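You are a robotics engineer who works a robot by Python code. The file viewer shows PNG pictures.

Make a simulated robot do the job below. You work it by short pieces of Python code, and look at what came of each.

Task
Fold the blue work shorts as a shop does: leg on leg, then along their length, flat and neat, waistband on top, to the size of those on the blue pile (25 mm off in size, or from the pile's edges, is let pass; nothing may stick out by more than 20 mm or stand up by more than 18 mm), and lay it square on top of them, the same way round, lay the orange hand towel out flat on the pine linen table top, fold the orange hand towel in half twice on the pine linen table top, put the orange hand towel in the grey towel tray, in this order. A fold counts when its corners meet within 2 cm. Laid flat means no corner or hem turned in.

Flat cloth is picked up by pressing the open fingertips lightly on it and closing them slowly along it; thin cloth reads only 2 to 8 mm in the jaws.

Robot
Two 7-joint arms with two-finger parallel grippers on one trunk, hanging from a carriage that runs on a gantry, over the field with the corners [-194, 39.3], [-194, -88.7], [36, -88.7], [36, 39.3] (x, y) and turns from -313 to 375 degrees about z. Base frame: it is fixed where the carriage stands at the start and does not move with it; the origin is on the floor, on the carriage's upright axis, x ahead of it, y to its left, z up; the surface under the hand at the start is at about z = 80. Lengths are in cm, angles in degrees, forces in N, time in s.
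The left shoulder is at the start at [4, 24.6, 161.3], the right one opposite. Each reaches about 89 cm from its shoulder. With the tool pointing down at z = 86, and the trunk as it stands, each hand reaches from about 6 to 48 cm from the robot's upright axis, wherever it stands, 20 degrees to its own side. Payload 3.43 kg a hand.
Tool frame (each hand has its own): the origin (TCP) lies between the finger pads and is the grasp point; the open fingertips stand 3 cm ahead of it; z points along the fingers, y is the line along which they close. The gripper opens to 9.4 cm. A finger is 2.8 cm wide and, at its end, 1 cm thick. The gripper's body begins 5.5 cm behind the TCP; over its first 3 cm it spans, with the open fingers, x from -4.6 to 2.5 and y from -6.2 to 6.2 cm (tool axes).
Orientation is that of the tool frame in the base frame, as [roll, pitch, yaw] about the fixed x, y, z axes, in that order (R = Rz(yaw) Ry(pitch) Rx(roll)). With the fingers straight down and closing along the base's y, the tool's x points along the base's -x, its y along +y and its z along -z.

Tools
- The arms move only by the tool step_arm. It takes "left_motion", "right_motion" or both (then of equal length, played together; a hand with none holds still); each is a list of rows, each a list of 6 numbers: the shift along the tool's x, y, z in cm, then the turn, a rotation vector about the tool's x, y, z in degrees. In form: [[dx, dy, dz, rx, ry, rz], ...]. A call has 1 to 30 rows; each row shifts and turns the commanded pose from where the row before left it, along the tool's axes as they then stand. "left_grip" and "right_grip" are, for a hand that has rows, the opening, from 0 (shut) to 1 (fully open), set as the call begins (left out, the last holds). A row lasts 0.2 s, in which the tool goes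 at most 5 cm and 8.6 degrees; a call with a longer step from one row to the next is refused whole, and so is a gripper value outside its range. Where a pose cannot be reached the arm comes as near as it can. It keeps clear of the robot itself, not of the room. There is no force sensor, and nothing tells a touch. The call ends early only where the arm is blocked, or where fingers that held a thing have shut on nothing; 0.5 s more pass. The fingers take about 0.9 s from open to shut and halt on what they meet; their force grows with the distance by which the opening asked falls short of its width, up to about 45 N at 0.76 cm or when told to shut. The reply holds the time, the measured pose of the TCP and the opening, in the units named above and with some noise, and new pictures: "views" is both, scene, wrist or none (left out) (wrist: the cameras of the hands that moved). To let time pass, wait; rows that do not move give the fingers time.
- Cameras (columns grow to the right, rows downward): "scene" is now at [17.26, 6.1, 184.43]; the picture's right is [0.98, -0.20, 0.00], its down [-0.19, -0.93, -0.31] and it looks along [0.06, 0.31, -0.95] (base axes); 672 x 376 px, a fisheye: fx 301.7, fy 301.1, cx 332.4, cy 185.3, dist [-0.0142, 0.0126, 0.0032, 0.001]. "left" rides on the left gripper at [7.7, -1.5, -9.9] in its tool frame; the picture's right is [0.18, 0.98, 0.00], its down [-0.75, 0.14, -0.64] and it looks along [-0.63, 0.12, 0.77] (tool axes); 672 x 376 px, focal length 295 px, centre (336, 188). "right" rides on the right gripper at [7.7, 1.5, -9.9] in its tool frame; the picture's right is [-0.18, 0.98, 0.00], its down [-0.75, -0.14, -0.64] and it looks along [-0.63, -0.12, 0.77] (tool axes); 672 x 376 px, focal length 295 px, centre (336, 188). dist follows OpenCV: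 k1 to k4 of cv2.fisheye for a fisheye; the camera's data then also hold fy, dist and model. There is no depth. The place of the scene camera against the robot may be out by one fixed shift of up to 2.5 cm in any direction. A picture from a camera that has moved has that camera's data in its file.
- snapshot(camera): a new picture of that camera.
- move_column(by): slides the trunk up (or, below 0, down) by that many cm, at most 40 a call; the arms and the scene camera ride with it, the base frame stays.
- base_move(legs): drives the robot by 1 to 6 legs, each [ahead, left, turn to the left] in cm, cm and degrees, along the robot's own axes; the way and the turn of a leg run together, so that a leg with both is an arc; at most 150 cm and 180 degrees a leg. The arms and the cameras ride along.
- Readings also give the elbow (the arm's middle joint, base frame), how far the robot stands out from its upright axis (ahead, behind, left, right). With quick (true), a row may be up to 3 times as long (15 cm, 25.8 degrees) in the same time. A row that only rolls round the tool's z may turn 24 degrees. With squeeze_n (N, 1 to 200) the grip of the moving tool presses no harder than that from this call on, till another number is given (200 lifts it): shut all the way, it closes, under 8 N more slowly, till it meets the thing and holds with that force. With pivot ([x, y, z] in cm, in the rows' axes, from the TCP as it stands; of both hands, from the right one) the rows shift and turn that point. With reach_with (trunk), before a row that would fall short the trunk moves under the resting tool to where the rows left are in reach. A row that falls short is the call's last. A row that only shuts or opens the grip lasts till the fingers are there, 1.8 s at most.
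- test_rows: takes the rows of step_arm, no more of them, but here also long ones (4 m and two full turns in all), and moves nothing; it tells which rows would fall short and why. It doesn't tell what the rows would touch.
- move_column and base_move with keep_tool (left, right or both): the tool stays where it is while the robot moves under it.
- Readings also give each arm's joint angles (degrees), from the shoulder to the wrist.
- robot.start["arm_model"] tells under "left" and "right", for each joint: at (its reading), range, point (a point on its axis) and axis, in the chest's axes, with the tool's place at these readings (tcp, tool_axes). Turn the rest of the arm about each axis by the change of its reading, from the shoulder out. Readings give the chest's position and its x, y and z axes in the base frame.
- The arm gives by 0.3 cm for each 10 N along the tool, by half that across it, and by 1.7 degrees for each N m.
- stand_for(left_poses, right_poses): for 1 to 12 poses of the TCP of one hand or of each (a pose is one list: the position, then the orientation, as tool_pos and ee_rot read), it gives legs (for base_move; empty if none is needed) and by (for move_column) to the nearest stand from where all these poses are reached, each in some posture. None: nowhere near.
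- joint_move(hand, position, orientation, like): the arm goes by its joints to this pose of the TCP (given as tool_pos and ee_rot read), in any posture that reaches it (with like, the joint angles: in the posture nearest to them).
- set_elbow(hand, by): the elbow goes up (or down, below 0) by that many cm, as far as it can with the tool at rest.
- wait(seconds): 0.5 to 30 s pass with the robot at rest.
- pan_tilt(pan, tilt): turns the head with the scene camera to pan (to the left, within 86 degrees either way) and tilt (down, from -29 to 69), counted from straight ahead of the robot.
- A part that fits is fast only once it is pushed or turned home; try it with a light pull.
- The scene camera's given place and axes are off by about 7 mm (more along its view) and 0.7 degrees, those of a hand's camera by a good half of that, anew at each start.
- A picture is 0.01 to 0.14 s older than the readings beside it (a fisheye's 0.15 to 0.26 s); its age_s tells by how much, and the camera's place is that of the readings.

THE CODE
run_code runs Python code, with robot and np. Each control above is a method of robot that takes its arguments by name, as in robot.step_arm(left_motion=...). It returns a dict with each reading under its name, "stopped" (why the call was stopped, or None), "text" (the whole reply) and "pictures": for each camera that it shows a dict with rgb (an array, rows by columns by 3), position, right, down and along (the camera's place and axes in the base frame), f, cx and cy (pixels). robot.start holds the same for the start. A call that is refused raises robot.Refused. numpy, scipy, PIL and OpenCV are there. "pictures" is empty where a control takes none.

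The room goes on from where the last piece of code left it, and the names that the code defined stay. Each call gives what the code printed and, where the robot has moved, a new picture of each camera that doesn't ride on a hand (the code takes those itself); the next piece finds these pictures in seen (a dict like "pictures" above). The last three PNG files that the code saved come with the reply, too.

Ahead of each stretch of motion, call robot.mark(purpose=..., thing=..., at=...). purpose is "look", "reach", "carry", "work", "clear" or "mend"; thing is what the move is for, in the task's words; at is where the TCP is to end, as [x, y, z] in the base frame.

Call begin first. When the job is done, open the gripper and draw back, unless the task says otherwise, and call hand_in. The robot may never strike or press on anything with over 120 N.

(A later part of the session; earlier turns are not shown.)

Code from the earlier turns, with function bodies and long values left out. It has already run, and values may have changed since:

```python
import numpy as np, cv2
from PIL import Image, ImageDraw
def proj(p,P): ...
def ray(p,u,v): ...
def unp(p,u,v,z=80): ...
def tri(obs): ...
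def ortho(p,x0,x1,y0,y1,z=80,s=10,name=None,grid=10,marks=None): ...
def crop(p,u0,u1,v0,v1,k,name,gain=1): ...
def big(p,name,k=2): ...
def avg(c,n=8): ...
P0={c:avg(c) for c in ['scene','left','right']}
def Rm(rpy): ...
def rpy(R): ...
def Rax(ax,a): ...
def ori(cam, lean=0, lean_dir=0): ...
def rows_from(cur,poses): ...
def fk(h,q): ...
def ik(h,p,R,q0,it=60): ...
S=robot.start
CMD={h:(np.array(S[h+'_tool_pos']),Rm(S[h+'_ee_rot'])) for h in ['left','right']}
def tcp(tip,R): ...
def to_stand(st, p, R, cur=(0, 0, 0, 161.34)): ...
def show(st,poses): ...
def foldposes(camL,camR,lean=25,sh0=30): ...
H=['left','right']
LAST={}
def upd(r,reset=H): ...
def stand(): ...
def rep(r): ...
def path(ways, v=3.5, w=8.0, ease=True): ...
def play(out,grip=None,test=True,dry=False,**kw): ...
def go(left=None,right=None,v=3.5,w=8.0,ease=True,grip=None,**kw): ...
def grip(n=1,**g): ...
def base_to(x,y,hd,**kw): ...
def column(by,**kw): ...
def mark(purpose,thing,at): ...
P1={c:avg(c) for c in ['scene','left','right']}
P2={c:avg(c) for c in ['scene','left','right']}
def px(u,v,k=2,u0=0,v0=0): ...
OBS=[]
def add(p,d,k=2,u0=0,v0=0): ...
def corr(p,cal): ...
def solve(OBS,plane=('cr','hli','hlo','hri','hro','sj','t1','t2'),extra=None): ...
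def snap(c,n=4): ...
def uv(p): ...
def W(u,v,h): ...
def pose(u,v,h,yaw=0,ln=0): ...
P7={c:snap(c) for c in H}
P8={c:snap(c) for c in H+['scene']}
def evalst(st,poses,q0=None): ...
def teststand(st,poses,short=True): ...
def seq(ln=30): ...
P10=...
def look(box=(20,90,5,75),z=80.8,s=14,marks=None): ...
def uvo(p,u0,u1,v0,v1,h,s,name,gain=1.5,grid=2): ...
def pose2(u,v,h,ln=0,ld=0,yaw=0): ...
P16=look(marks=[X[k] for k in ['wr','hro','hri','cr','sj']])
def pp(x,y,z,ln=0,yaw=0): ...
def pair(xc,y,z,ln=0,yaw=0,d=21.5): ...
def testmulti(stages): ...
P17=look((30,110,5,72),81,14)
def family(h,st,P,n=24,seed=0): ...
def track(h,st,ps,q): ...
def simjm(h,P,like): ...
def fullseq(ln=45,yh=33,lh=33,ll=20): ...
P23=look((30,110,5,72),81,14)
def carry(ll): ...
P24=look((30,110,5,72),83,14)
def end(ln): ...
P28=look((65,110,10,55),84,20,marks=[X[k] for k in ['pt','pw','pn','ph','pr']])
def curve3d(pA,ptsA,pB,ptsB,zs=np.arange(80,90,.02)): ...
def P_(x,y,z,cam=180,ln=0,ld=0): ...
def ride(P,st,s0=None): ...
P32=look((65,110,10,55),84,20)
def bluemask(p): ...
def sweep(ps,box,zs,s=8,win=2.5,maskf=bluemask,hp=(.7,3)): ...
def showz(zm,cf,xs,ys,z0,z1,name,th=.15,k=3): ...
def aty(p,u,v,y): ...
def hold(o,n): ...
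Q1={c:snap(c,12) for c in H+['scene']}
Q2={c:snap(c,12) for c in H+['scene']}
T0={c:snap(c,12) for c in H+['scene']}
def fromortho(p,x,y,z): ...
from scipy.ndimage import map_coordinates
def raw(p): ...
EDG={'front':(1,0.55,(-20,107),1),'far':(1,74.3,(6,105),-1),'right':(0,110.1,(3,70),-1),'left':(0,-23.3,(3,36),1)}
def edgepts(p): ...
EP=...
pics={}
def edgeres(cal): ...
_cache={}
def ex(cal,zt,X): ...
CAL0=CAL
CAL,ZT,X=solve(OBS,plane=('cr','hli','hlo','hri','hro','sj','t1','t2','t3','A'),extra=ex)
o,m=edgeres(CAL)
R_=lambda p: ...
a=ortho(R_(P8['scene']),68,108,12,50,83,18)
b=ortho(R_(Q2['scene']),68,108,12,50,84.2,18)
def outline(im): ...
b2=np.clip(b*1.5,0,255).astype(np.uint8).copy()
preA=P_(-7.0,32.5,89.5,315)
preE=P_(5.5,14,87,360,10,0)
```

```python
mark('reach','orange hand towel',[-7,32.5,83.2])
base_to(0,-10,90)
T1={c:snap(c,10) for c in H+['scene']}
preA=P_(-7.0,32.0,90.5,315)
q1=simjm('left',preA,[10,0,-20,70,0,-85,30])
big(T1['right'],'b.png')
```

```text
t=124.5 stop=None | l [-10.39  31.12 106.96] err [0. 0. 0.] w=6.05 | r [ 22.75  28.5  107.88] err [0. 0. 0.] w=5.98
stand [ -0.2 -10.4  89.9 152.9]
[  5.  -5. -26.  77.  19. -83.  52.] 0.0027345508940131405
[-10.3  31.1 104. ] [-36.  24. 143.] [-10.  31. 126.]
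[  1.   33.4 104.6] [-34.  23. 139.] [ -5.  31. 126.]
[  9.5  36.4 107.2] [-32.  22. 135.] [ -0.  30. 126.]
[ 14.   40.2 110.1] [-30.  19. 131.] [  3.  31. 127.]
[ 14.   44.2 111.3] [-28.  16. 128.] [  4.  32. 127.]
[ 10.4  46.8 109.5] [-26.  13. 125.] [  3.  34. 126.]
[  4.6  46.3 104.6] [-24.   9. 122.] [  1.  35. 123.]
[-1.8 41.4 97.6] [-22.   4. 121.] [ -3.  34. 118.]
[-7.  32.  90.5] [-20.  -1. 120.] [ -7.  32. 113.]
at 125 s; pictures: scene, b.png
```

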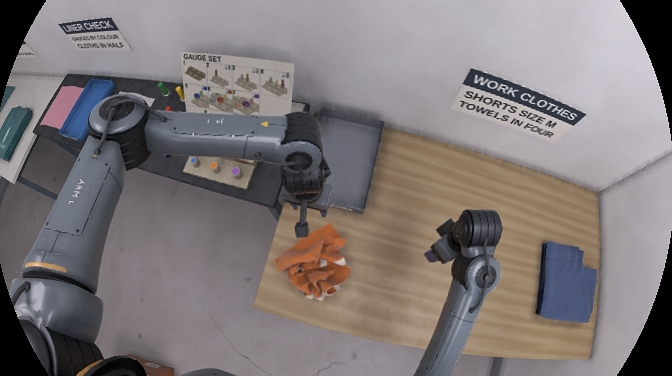

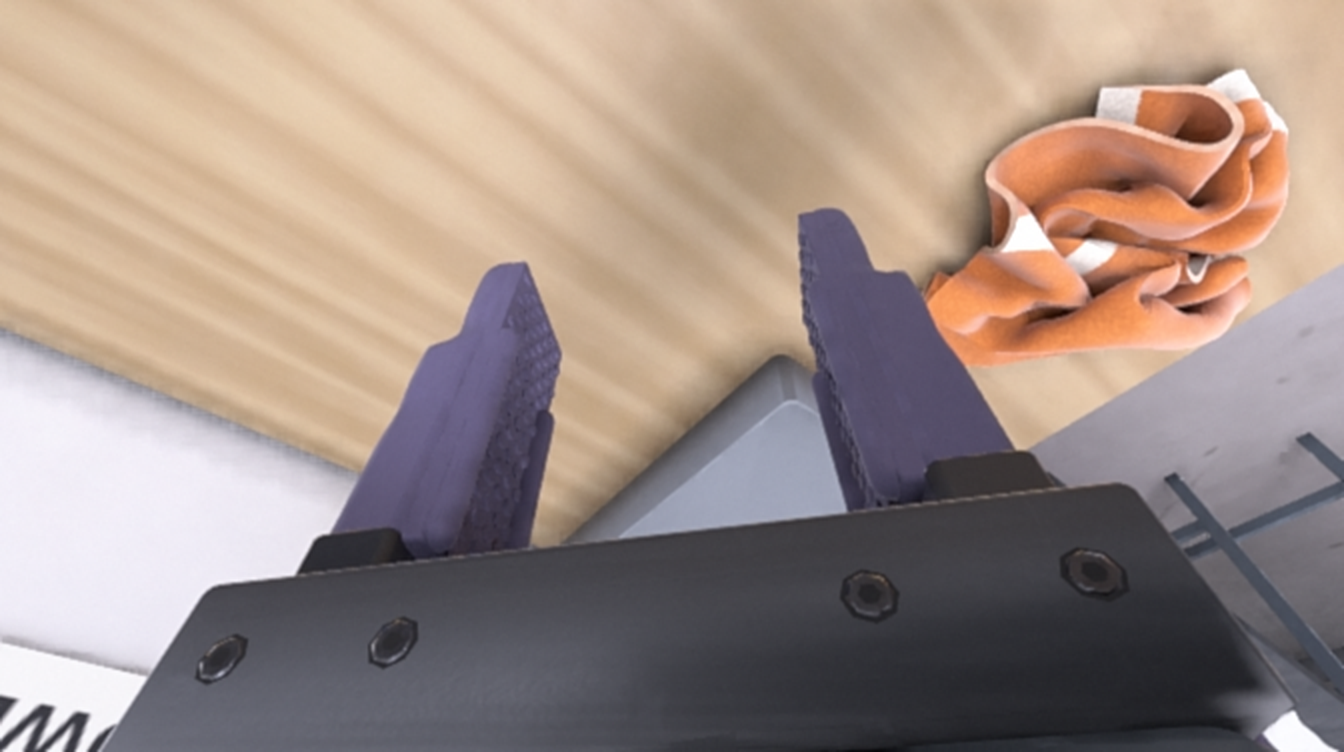

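```python
import inspect
s=open('/workdir/lib.py').read(); print(s[:1500])
print('----');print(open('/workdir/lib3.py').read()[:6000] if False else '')
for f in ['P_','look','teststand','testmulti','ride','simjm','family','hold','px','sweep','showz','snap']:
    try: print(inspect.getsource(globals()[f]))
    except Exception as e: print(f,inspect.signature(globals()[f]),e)
T2={c:snap(c,4) for c in ['left','right','scene']}
big(T2['left'],'a.png');big(T2['right'],'b.png');big(T2['scene'],'c.png')
```

```text
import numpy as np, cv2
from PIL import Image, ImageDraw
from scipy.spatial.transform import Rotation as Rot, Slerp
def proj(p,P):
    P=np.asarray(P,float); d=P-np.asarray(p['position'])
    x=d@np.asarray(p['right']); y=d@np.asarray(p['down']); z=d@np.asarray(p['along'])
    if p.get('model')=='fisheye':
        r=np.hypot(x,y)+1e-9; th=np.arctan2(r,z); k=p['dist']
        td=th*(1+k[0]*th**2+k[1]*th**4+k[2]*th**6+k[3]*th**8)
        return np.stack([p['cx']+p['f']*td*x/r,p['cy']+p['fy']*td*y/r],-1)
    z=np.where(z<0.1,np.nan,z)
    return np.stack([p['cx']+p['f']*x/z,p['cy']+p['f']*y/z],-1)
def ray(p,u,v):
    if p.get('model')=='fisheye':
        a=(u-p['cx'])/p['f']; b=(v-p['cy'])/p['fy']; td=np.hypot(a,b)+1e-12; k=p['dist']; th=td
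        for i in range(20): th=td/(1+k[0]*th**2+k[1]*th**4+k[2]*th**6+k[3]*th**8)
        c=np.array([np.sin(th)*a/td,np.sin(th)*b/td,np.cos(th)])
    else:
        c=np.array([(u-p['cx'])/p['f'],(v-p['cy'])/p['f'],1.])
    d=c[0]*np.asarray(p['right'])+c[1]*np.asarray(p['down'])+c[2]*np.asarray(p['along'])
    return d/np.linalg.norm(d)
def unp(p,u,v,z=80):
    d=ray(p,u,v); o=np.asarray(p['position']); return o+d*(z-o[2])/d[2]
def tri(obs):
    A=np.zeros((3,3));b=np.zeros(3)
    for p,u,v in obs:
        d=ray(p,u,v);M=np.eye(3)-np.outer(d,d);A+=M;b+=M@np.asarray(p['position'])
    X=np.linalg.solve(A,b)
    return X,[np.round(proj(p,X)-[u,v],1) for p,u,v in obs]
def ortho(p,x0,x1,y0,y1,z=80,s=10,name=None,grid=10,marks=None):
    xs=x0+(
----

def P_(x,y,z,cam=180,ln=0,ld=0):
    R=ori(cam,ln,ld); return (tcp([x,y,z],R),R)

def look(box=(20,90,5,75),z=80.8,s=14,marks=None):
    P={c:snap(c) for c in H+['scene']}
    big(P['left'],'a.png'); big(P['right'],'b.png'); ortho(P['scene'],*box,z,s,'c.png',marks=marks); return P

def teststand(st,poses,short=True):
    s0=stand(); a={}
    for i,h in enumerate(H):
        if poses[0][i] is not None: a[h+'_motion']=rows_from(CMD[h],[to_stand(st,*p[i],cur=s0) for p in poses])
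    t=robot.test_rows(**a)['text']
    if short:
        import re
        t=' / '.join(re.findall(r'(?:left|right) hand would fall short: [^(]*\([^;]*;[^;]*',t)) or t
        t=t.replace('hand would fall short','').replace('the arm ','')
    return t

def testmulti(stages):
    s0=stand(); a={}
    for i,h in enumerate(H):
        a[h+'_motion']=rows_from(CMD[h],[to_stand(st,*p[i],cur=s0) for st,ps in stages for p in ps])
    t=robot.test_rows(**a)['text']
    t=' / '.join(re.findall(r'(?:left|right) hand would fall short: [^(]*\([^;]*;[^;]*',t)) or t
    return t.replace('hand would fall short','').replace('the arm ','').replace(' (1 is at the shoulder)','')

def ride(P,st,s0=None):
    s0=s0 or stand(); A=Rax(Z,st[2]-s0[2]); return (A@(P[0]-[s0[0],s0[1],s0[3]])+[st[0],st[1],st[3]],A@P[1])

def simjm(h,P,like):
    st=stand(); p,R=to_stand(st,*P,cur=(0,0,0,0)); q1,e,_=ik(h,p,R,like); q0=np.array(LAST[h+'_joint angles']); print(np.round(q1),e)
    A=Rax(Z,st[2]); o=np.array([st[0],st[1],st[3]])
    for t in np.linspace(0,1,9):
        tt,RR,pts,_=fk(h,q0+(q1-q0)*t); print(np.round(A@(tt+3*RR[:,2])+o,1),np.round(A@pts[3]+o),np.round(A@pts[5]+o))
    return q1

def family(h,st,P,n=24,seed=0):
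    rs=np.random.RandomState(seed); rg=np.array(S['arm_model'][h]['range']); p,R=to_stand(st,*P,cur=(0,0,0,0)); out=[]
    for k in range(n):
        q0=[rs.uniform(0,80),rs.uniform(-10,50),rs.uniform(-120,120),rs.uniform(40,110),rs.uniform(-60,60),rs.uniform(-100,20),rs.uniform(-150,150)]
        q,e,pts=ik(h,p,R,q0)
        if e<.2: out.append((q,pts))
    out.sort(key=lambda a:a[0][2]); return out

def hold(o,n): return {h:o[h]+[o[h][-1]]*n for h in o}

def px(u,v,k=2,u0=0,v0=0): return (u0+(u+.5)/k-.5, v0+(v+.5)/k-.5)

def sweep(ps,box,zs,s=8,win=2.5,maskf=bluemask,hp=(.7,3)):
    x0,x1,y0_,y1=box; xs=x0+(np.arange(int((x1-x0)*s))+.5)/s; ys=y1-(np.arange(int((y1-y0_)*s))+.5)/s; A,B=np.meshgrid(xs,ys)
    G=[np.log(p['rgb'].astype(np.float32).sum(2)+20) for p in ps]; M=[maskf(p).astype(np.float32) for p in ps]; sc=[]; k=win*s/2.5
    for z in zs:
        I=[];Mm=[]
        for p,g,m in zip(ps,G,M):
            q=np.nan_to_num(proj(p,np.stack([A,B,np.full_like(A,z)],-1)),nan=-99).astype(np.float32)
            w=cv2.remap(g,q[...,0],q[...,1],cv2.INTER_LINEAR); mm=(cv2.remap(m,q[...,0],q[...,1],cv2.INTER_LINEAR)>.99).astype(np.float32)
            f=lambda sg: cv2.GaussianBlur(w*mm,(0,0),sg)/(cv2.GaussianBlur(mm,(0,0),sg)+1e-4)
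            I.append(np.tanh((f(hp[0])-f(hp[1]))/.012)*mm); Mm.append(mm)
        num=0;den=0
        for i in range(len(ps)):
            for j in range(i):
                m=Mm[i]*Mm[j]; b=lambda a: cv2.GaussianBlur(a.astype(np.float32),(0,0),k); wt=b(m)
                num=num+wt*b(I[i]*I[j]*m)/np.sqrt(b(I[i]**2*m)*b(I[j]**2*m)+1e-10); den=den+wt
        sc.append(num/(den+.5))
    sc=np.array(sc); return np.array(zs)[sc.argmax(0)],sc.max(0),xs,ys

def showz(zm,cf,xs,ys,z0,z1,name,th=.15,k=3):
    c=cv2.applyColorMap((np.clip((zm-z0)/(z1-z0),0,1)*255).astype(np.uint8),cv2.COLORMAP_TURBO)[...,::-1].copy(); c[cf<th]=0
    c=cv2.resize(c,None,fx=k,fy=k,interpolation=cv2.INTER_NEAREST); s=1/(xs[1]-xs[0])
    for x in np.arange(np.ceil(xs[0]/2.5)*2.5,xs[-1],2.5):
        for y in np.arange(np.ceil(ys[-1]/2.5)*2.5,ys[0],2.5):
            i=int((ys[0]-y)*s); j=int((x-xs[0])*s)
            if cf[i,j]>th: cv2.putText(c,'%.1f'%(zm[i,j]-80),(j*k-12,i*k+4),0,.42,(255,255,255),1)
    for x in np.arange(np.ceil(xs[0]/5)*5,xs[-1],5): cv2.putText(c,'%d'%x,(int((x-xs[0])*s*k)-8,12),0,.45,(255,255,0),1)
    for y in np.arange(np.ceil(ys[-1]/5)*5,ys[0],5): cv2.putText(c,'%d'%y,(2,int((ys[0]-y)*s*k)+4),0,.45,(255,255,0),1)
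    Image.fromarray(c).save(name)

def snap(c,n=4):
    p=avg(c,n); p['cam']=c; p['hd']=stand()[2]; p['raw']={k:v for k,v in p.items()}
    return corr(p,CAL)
at 125 s; pictures: a.png, b.png, c.png
```

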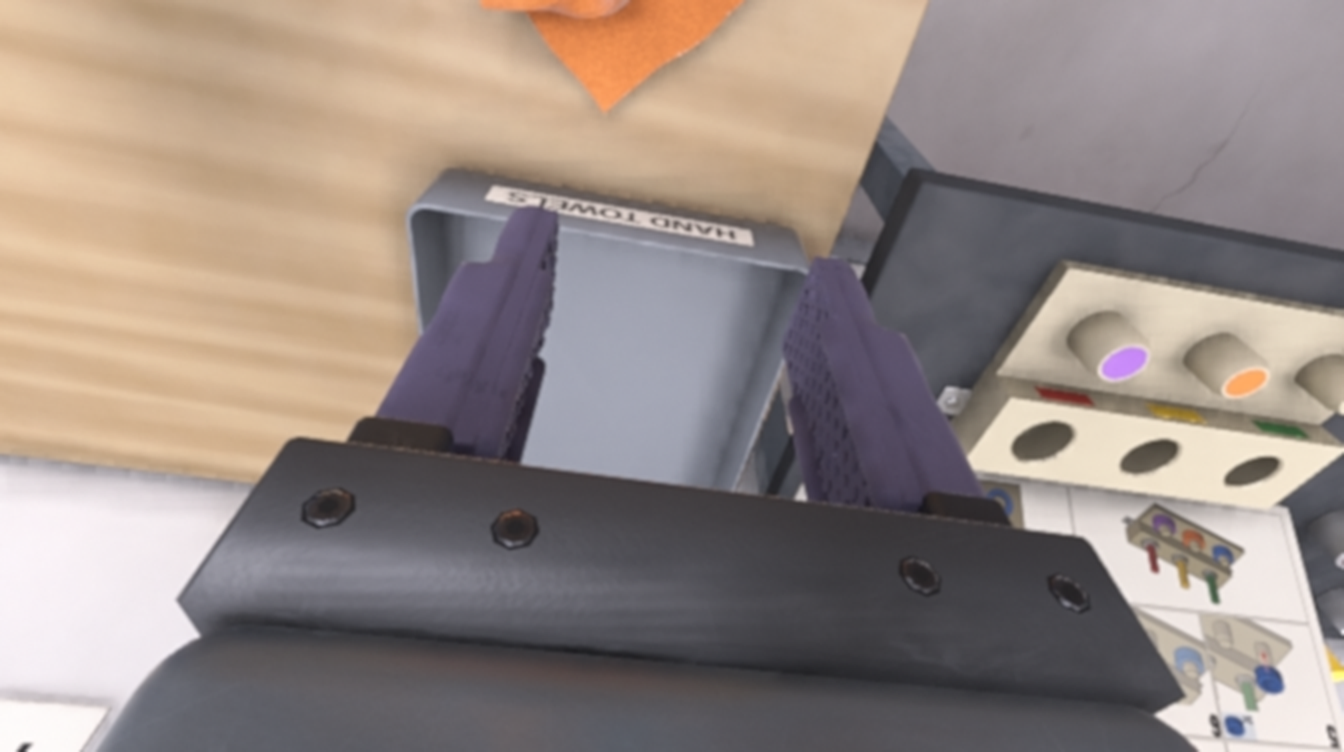

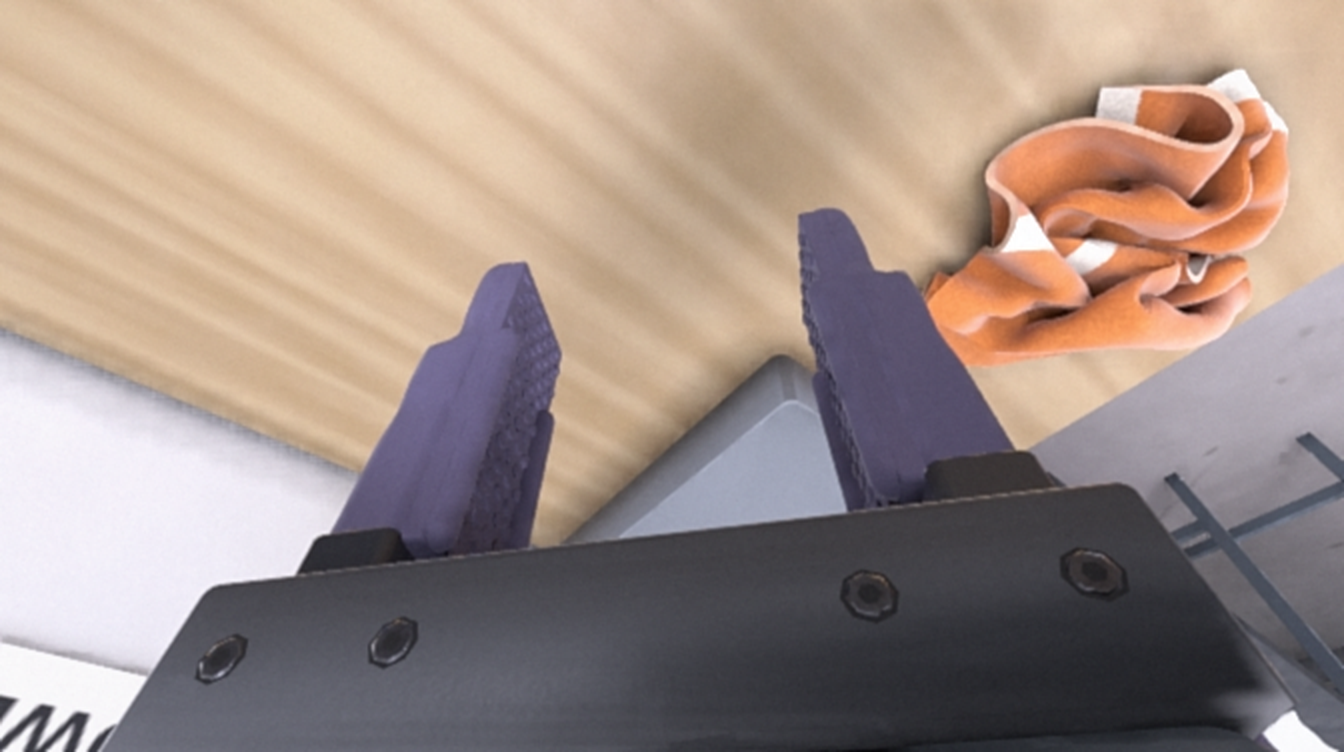

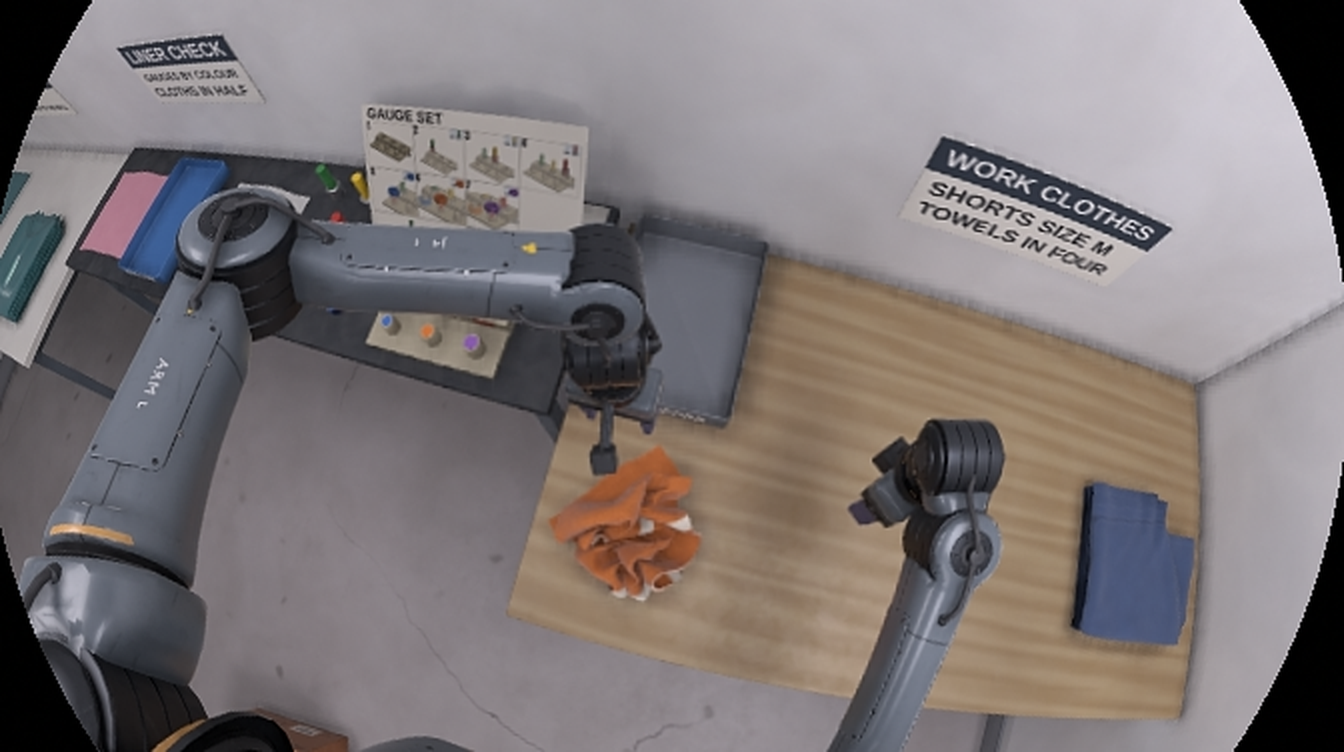

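```python
T2={c:snap(c,8) for c in ['left','right','scene']}
crop(T2['right'],450,660,20,200,6,'a.png')
ortho(T2['scene'],-26,10,5,41,82,28,'b.png',grid=5,marks=[(-6.9,34.6),(2.1,14.5),(-20.5,18.7)])
print(T2['right']['position'],T2['right']['along'])
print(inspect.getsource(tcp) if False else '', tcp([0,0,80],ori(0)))
print(LAST.keys())
```

```text
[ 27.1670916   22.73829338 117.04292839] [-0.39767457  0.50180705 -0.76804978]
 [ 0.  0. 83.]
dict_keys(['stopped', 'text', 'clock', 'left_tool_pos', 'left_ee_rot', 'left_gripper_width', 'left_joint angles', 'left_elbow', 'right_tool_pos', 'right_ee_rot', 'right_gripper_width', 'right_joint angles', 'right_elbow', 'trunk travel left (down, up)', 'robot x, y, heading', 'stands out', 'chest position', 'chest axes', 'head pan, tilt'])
at 125 s; pictures: a.png, b.png
```

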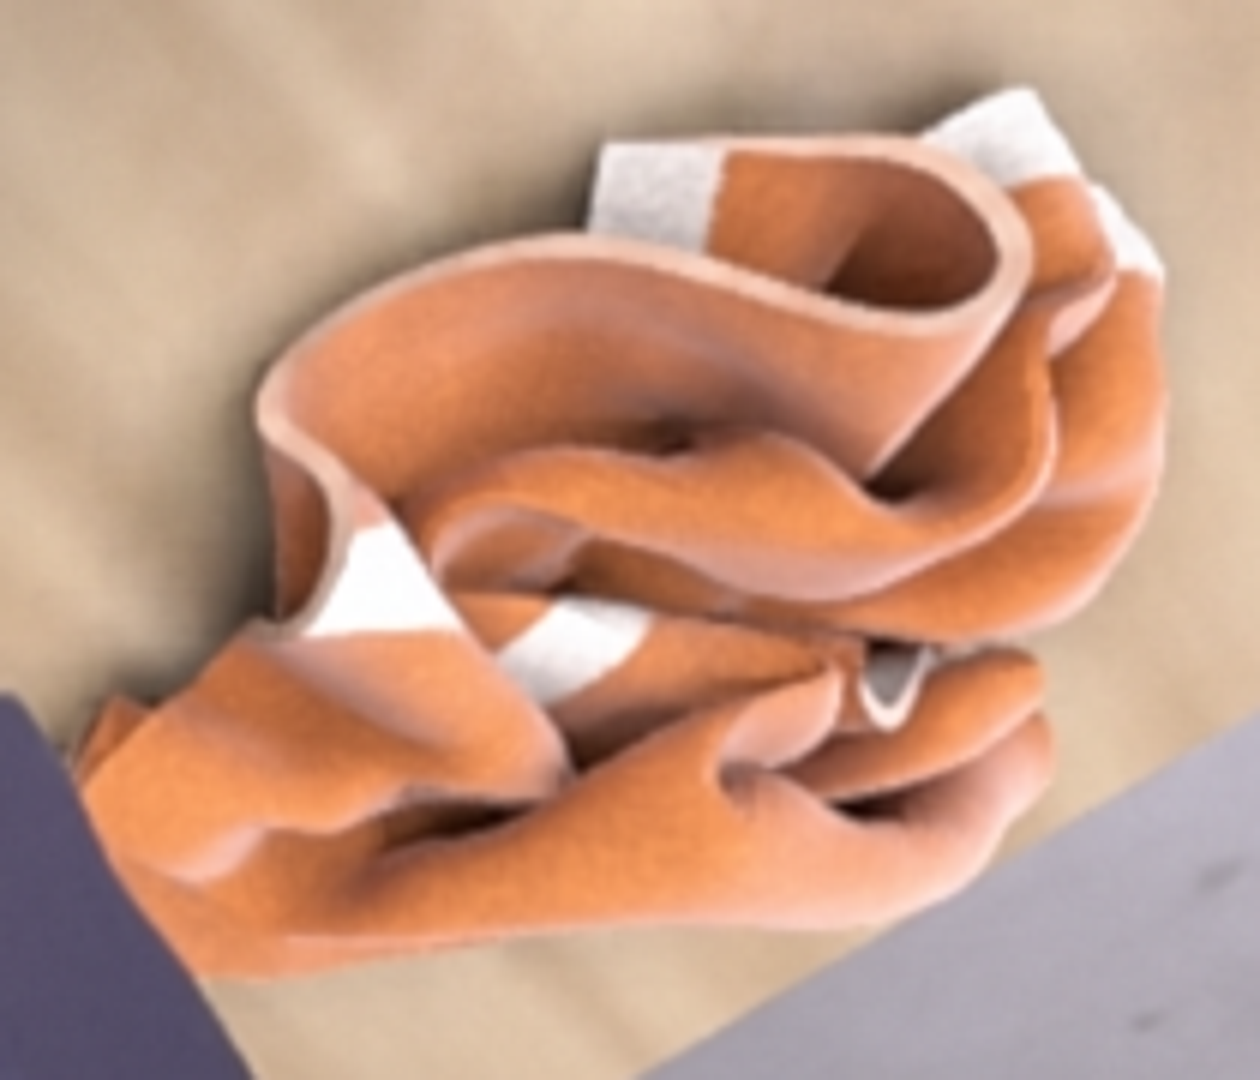

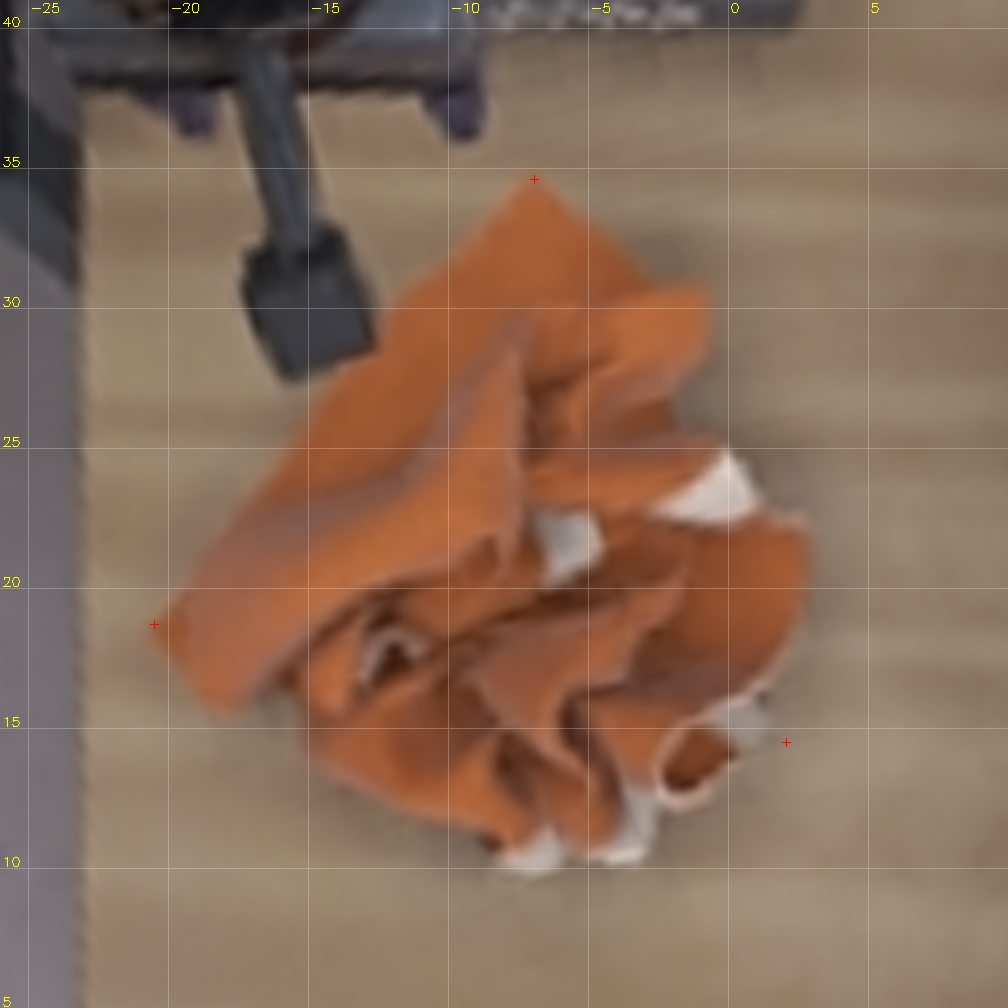

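```python
e_r=px(603,143,6,450,20)
for z in [80,80.5,81,82]:
    print(z,unp(T2['right'],*e_r,z).round(2))
for nm,T in [('T0',T0),('T1',T1),('T2',T2)]:
    for c in T: print(nm,c,np.round(T[c]['position'],1),proj(T[c],[2.1,14.5,80.4]).round(1))
uv=proj(T2['scene'],[0,15,81]).astype(int)
crop(T2['scene'],uv[0]-25,uv[0]+25,uv[1]-25,uv[1]+20,20,'a.png',1.2); print(uv)
uv=proj(T1['right'],[0,15,81]).astype(int); print(uv)
ortho(T2['right'],-10,10,5,25,80.4,40,'b.png',grid=5,marks=[(2.1,14.5)])
ortho(T2['scene'],-10,10,5,25,80.4,40,'c.png',grid=5,marks=[(2.1,14.5)])
```

```text
80 [ 1.89 14.38 80.  ]
80.5 [ 2.23 14.5  80.5 ]
81 [ 2.57 14.61 81.  ]
82 [ 3.25 14.83 82.  ]
T0 left [-17.2   9.8 116.9] [133.  -49.6]
T0 right [ 18.8  10.1 117.3] [414.1  86.6]
T0 scene [ -8.8  -0.4 175.8] [377.  259.1]
T1 left [ -8.9  23.6 117. ] [ 211.3 -252.2]
T1 right [ 27.2  22.7 117. ] [550.2  43.9]
T1 scene [ -0.7  12.7 175.3] [341.5 291. ]
T2 left [ -8.9  23.6 117. ] [ 211.3 -252.2]
T2 right [ 27.2  22.7 117. ] [550.2  43.9]
T2 scene [ -0.7  12.7 175.3] [341.5 291. ]
[335 287]
[557  60]
at 125 s; pictures: a.png, b.png, c.png
```

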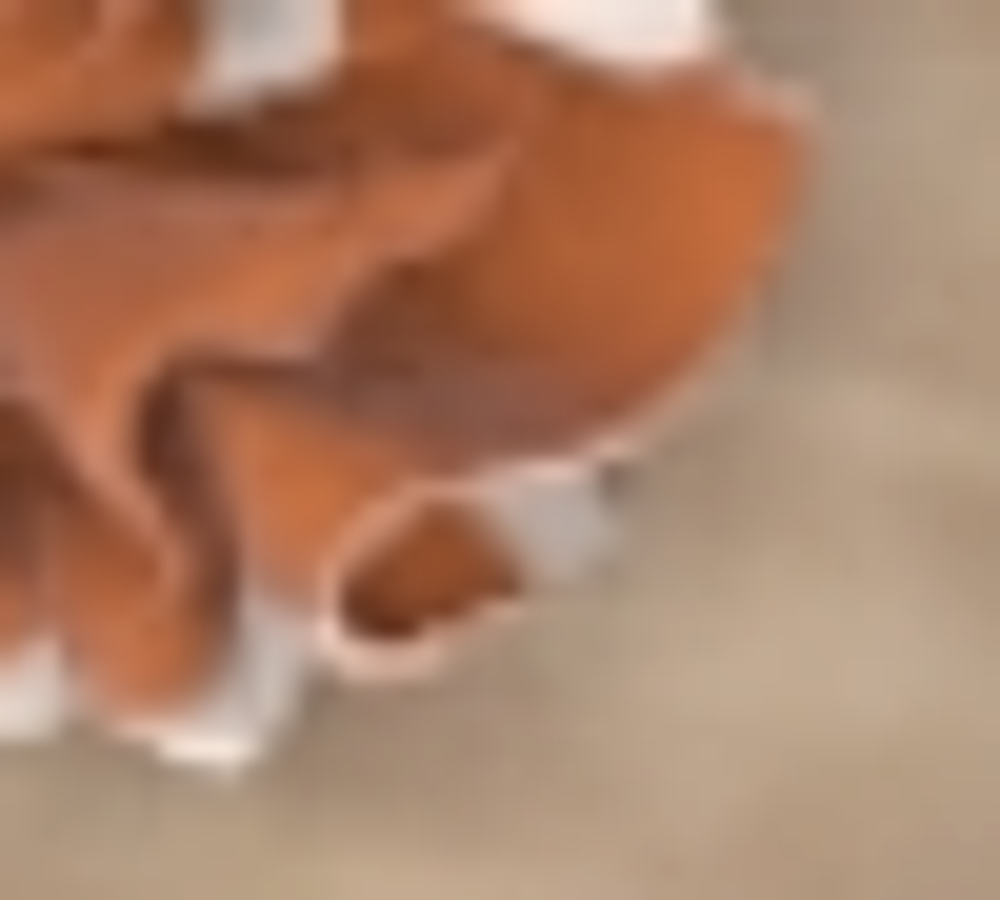

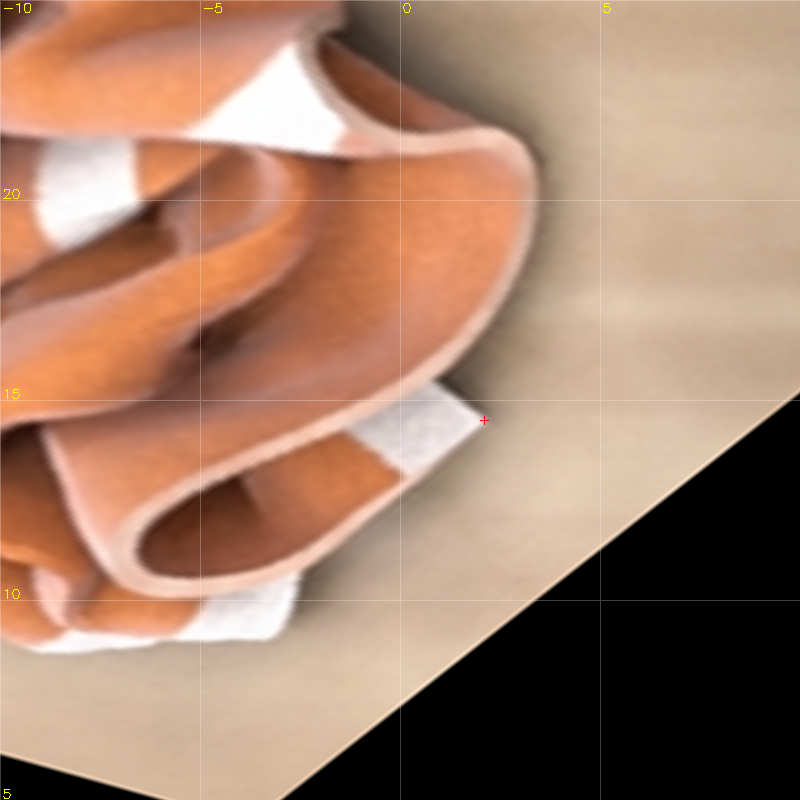

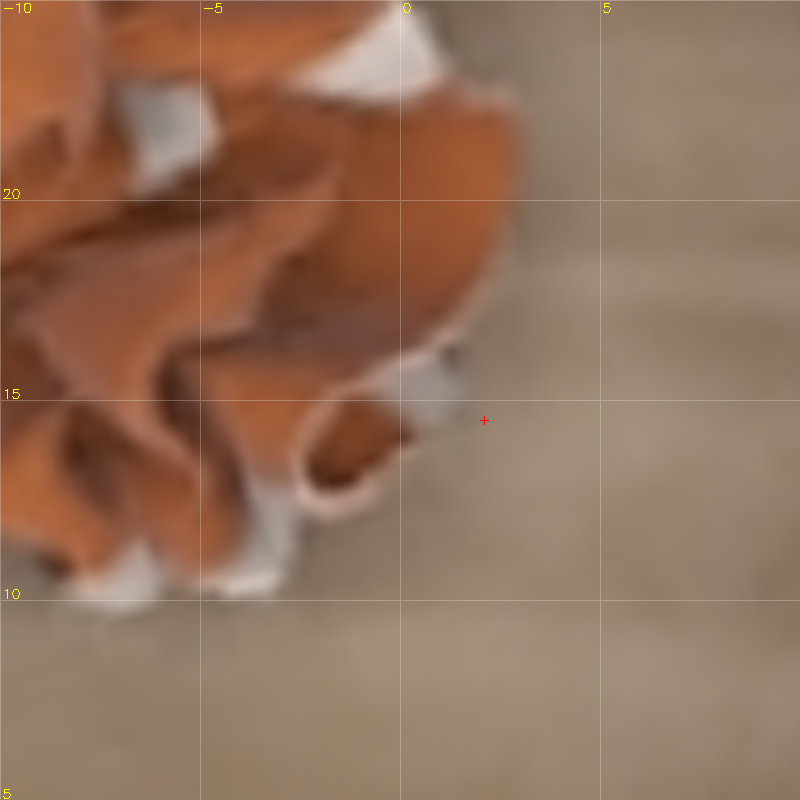

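```python
print(np.array(S['arm_model']['left']['range']).tolist())
st0=stand()
preA=P_(-7.0,32.6,88,315); gA=P_(-6.8,32.6,80,315)
preE=P_(4.5,8.5,86,33,30,303); gE=P_(-0.5,14.5,81,33,30,303)
for nm,camL in [('315',315),('135',135)]:
    print(nm)
    for P in [P_(-6.8,32.6,80,camL),P_(-8,25,112,camL+45,30,270)]:
        f=family('left',st0,P,16)
        print([np.round(q).astype(int).tolist() for q,p in f][::3])
print(teststand(st0,[(P_(-9,32,98,292),P_(12,16,96,355,15,303)),(preA,preE),(gA,gE)]))
for hz in [153,158,162.5]:
    st=(st0[0],st0[1],st0[2],hz)
    print(hz,teststand(st,[(preA,preE),(gA,gE),(P_(-8,30,97,335,15,270),P_(12,20,97,20,30,290)),(P_(-14,26,112,360,30,270),P_(28,26,112,360,30,270))]))
for yb in [-5,-10,0]:
  for hz in [150,156,162.5]:
    st=(36,yb,90,hz)
    ps=[(P_(14,y,z,360,l,270),P_(58,y,z,360,l,270)) for y,z,l in [(28,112,30),(15,109,35),(24,98,20),(35,88,0),(45,81.5,-25)]]
    print(yb,hz,teststand(st,ps))
```

```text
[[-66.0, 170.0], [-23.0, 147.0], [-147.0, 147.0], [2.0, 144.0], [-84.0, 84.0], [-115.0, 115.0], [-172.0, 172.0]]
315
[[54, -4, -129, 39, -40, 0, -169], [39, 2, -79, 35, -47, -31, 150], [16, -3, -29, 47, -11, -62, 84], [13, -13, -14, 46, 19, -61, 45], [15, -20, -2, 42, 33, -54, 25]]
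[[90, 7, -124, 129, -81, -46, -53], [28, 37, -82, 132, 28, -95, 146], [10, 32, -57, 132, -11, -94, 163], [-8, 4, -22, 129, -81, -101, -169]]
135
[[44, 1, -96, 35, -47, -20, -17], [21, 1, -39, 44, -26, -58, -75], [16, -4, -28, 47, -10, -63, -98], [13, -16, -10, 45, 25, -59, -142]]
[[90, 7, -124, 129, -81, -46, 127], [3, 27, -46, 132, -29, -95, -9], [-8, 3, -22, 129, -81, -101, 10]]
every row is in reach
153 every row is in reach
158 every row is in reach
162.5 left : row 2 (row 2: is stretched; short by 4.8 cm and 0.0 degrees
-5 150 left : row 1, 2, 3, 4, 5 (row 1: joint 5, 7 at its end (1 is at the shoulder); short by 14.8 cm and 74.0 degrees / right : row 1, 2, 3, 5 (row 1: joint 4 at its end (1 is at the shoulder); short by 1.1 cm and 4.0 degrees
-5 156 left : row 1, 2, 5 (row 1: joint 5, 7 at its end (1 is at the shoulder); short by 12.0 cm and 70.0 degrees / right : row 5 (row 5: is stretched; short by 5.1 cm and 9.0 degrees
-5 162.5 left : row 5 (row 5: is stretched; short by 8.4 cm and 16.0 degrees / right : row 5 (row 5: is stretched; short by 8.4 cm and 16.0 degrees
-10 150 left : row 1, 2, 3, 4, 5 (row 1: joint 5, 7 at its end (1 is at the shoulder); short by 12.7 cm and 72.0 degrees / right : row 2, 3, 5 (row 2: joint 4 at its end (1 is at the shoulder); short by 8.6 cm and 4.0 degrees
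-10 156 left : row 1, 5 (row 1: joint 5, 7 at its end (1 is at the shoulder); short by 9.7 cm and 68.0 degrees / right : row 5 (row 5: is stretched; short by 7.3 cm and 13.0 degrees
-10 162.5 left : row 5 (row 5: is stretched; short by 10.7 cm and 21.0 degrees / right : row 5 (row 5: is stretched; short by 10.7 cm and 21.0 degrees
0 150 left : row 1, 2, 3, 4 (row 1: joint 5, 7 at its end (1 is at the shoulder); short by 17.7 cm and 76.0 degrees / right : row 1, 2, 3 (row 1: joint 4 at its end (1 is at the shoulder); short by 4.0 cm and 13.0 degrees
0 156 left : row 1, 2, 5 (row 1: joint 5, 7 at its end (1 is at the shoulder); short by 15.1 cm and 72.0 degrees / right : row 5 (row 5: is stretched; short by 2.7 cm and 5.0 degrees
0 162.5 left : row 1, 5 (row 1: joint 5, 7 at its end (1 is at the shoulder); short by 12.1 cm and 60.0 degrees / right : row 5 (row 5: is stretched; short by 6.3 cm and 12.0 degrees
at 125 s; pictures: scene
```

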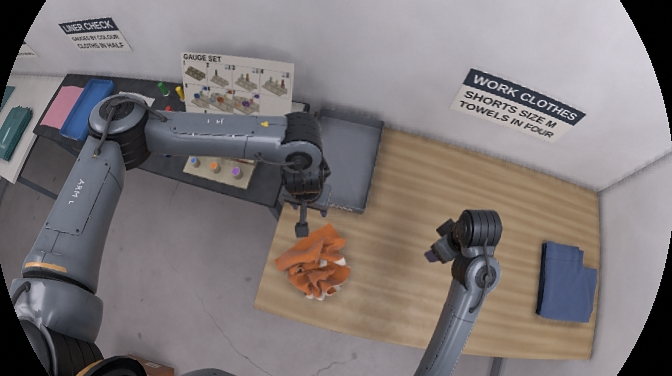

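```python
for hz in [153,156,159]:
    st=(36,-5,90,hz)
    for y0,l0 in [(15,30),(15,45),(20,30),(20,45)]:
        ps=[(P_(14,y,z,180,l,270),P_(58,y,z,360,l,270)) for y,z,l in [(30,111,30),(y0,109,l0),(y0+8,100,20),(y0+16,91,5)]]
        print(hz,y0+5,l0,teststand(st,[(None,p[1]) for p in ps]))
    for l in [0,15,25]:
        ok=[]
        for y in range(34,52,2):
            t=teststand(st,[(None,P_(58,30,95,360)),(None,P_(58,y,81.3,360,l,90))])
            if 'every' in t: ok.append(y+5)
        print(' end',hz,l,ok[-1:] )
preA=P_(-7.0,32.6,88,135); gA=P_(-6.8,32.6,80,135)
print(teststand(st0,[(P_(-9,32,98,200),P_(12,16,96,355,15,303)),(preA,preE),(gA,gE),(P_(-8,30,97,160,15,270),P_(12,20,97,20,30,290)),(P_(-14,26,111,180,35,270),P_(28,26,111,360,35,270))]))
q1=simjm('left',preA,[16,-4,-28,60,-10,-70,-98])
```

```text
153 20 30 right : row 2 (row 2: joint 4, 5 at its end (1 is at the shoulder); short by 6.7 cm and 0.0 degrees
153 20 45 every row is in reach
153 25 30 every row is in reach
153 25 45 every row is in reach
 end 153 0 [53]
 end 153 15 [47]
 end 153 25 [41]
156 20 30 every row is in reach
156 20 45 every row is in reach
156 25 30 every row is in reach
156 25 45 every row is in reach
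 end 156 0 [49]
 end 156 15 [43]
 end 156 25 [39]
159 20 30 every row is in reach
159 20 45 every row is in reach
159 25 30 every row is in reach
159 25 45 every row is in reach
 end 159 0 [47]
 end 159 15 [39]
 end 159 25 []
every row is in reach
[  9.  -1. -25.  71. -13. -79. -98.] 0.01280066859900927
[-10.3  31.1 104. ] [-36.  24. 143.] [-10.  31. 126.]
[ -1.2  33.5 104.2] [-34.  23. 139.] [ -6.  31. 126.]
[  5.6  36.2 105.6] [-32.  22. 135.] [ -2.  31. 126.]
[  9.5  39.3 106.9] [-31.  20. 132.] [  0.  32. 126.]
[ 10.2  42.4 106.9] [-29.  17. 128.] [  2.  33. 125.]
[  8.   44.4 104.9] [-27.  14. 126.] [  1.  34. 123.]
[  3.6  44.  100.6] [-26.  10. 123.] [ -1.  35. 120.]
[-1.8 40.3 94.5] [-24.   6. 121.] [ -3.  35. 116.]
[-7.  32.6 88. ] [-23.   2. 120.] [ -7.  33. 110.]
at 125 s; pictures: scene
```

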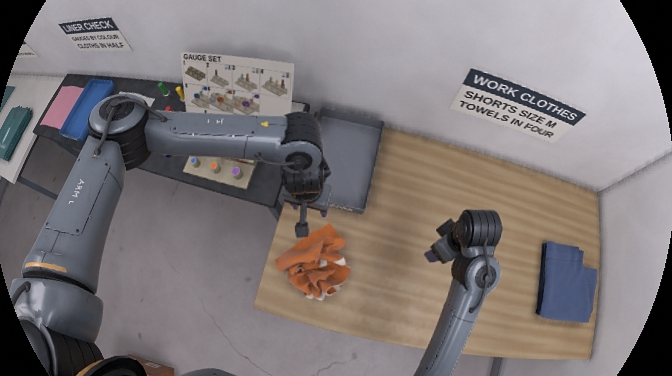

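```python
mark('reach','orange hand towel',preA[0])
preE=P_(3.5,9.5,85,33,30,303)
r=go(left=[P_(-9,32.5,97,200),preA],right=[P_(12,17,95,355,15,303),preE],v=3.5,w=8,grip={'left':4.2,'right':3.6})
print(LAST['left_joint angles'],LAST['right_joint angles'])
T3={c:snap(c,6) for c in ['left','right','scene']}
big(T3['left'],'a.png');big(T3['right'],'b.png')
```

```text
t=128.7 stop=None | l [-6.97 32.56 91.  ] err [ 0.03 -0.04  0.  ] w=4.24 | r [ 4.3   8.32 87.65] err [-0.02  0.08  0.05] w=3.59
[64.7, 6.6, -122.7, 64.6, -48.2, -8.9, 17.0] [-8.7, 29.0, -74.1, 94.8, 26.9, -38.5, -69.0]
at 129 s; pictures: scene, a.png, b.png
```

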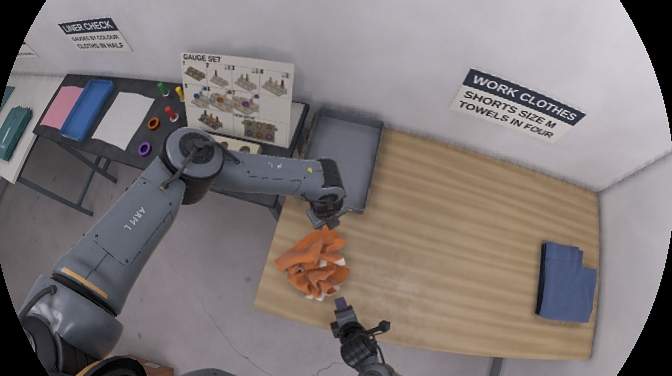

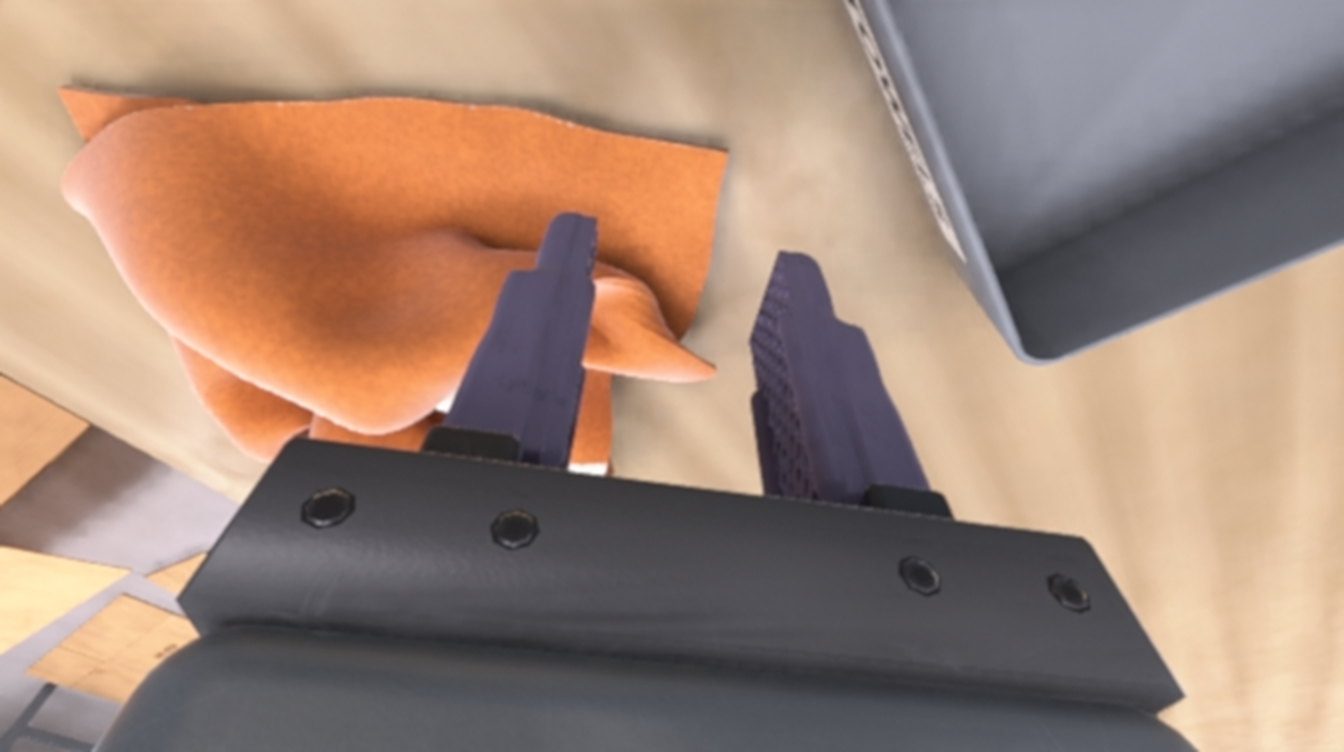

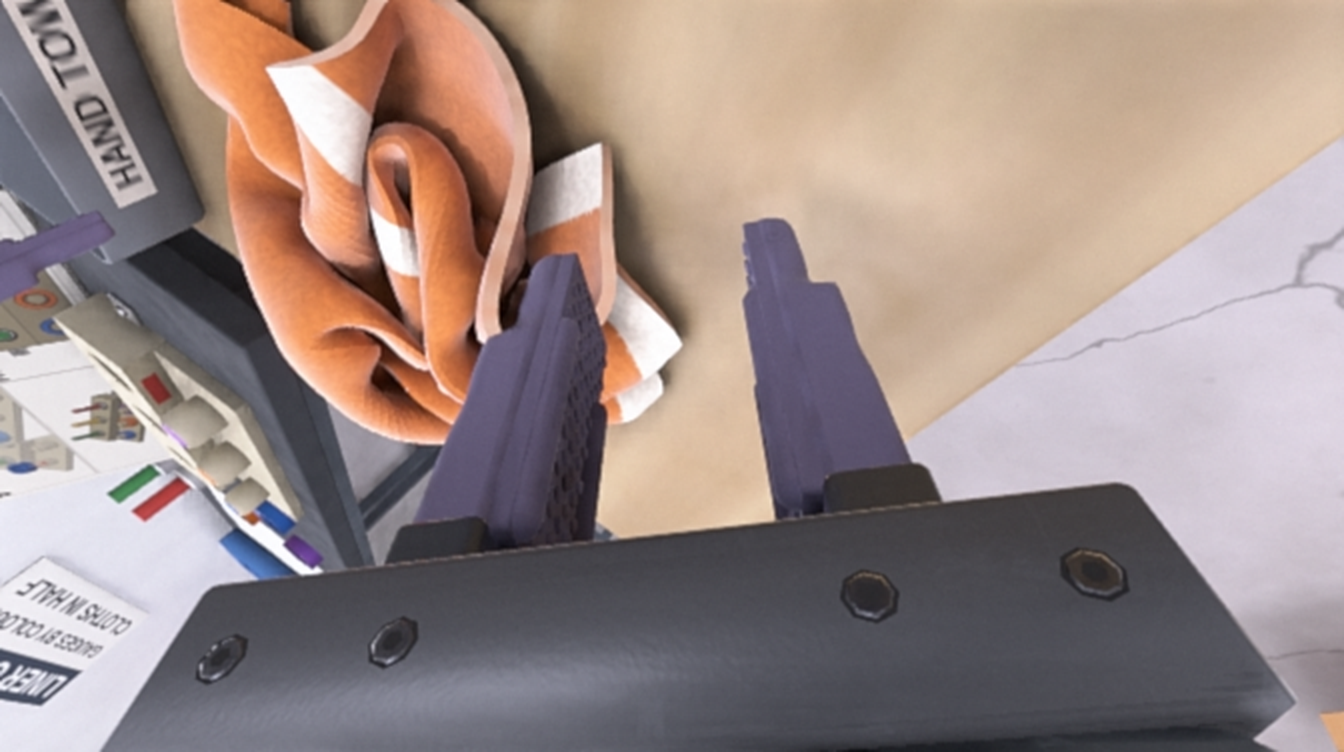

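```python
R3=T3['right'];R2=T2['right']
pts={'E':((604,143),(603,143)),'bnd':((607,208),(722,150))}
for k,(a,b) in pts.items():
    X,e=tri([(R3,*px(*a)),(R2,*px(*b,6,450,20))]); print(k,X.round(2),e)
X,e=tri([(T3['left'],*px(728,152)),(T2['left'],*px(606,112))]); print('A',X.round(2),e)
for nm,uv in [('A',(728,152)),('e1',(716,230)),('e2',(700,310)),('s1',(640,140)),('s2',(560,120)),('B',(62,89))]: print(nm,unp(T3['left'],*px(*uv),80.4).round(2))
for nm,uv in [('hem',(535,175)),('bnd2',(527,234))]:
    for z in [80.4,81,82]: print(nm,unp(R3,*px(*uv),z).round(2))
# edge curve: intersect polylines in two views
e3=np.array([px(*p) for p in [(604,143),(606,175),(607,208),(608,240),(609,270),(607,300),(598,322)]])
e2=np.array([px(*p,6,450,20) for p in [(603,143),(660,144),(722,146),(800,144),(870,143),(930,153),(985,185),(1015,230),(1010,280)]])
from scipy.interpolate import interp1d
f3=interp1d(np.linspace(0,1,len(e3)),e3,axis=0)(np.linspace(0,1,200))
for uv in e2:
    best=min(((np.min(np.linalg.norm(f3-proj(R3,unp(R2,*uv,z)),axis=1)),z) for z in np.arange(80,87,.05)))
    print(unp(R2,*uv,best[1]).round(2),round(best[0],1))
crop(R3,220,360,40,220,6,'a.png')
ortho(T3['left'],-16,2,24,40,80.4,45,'b.png',grid=2)
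```

```text
E [ 2.08 14.45 80.35] [array([ 0.3, -0.7]), array([0.3, 0.2])]
bnd [ 0.82 13.33 81.29] [array([ 0.3, -0.9]), array([0.5, 0.2])]
A [-6.6  34.35 80.26] [array([-1.1, -0.6]), array([-0.6,  0.3])]
A [-6.58 34.41 80.4 ]
e1 [-4.34 32.54 80.4 ]
e2 [-1.67 30.11 80.4 ]
s1 [-8.61 32.15 80.4 ]
s2 [-10.65  30.32  80.4 ]
B [-20.55  17.52  80.4 ]
hem [-0.72 16.64 80.4 ]
hem [-0.14 16.26 81.  ]
hem [ 0.82 15.63 82.  ]
bnd2 [-3.52 16.57 80.4 ]
bnd2 [-2.83 16.2  81.  ]
bnd2 [-1.68 15.57 82.  ]
[ 2.09 14.45 80.3 ] 1.4
[ 1.63 13.93 80.9 ] 0.2
[ 1.04 13.35 81.4 ] 0.2
[ 0.5  12.65 82.15] 0.2
[-2.000e-02  1.204e+01  8.275e+01] 0.2
[-0.64 11.6  83.25] 0.1
[-1.52 11.41 83.8 ] 4.6
[-2.99 11.3  83.55] 16.2
[-4.58 11.47 82.8 ] 20.8
at 129 s; pictures: a.png, b.png
```

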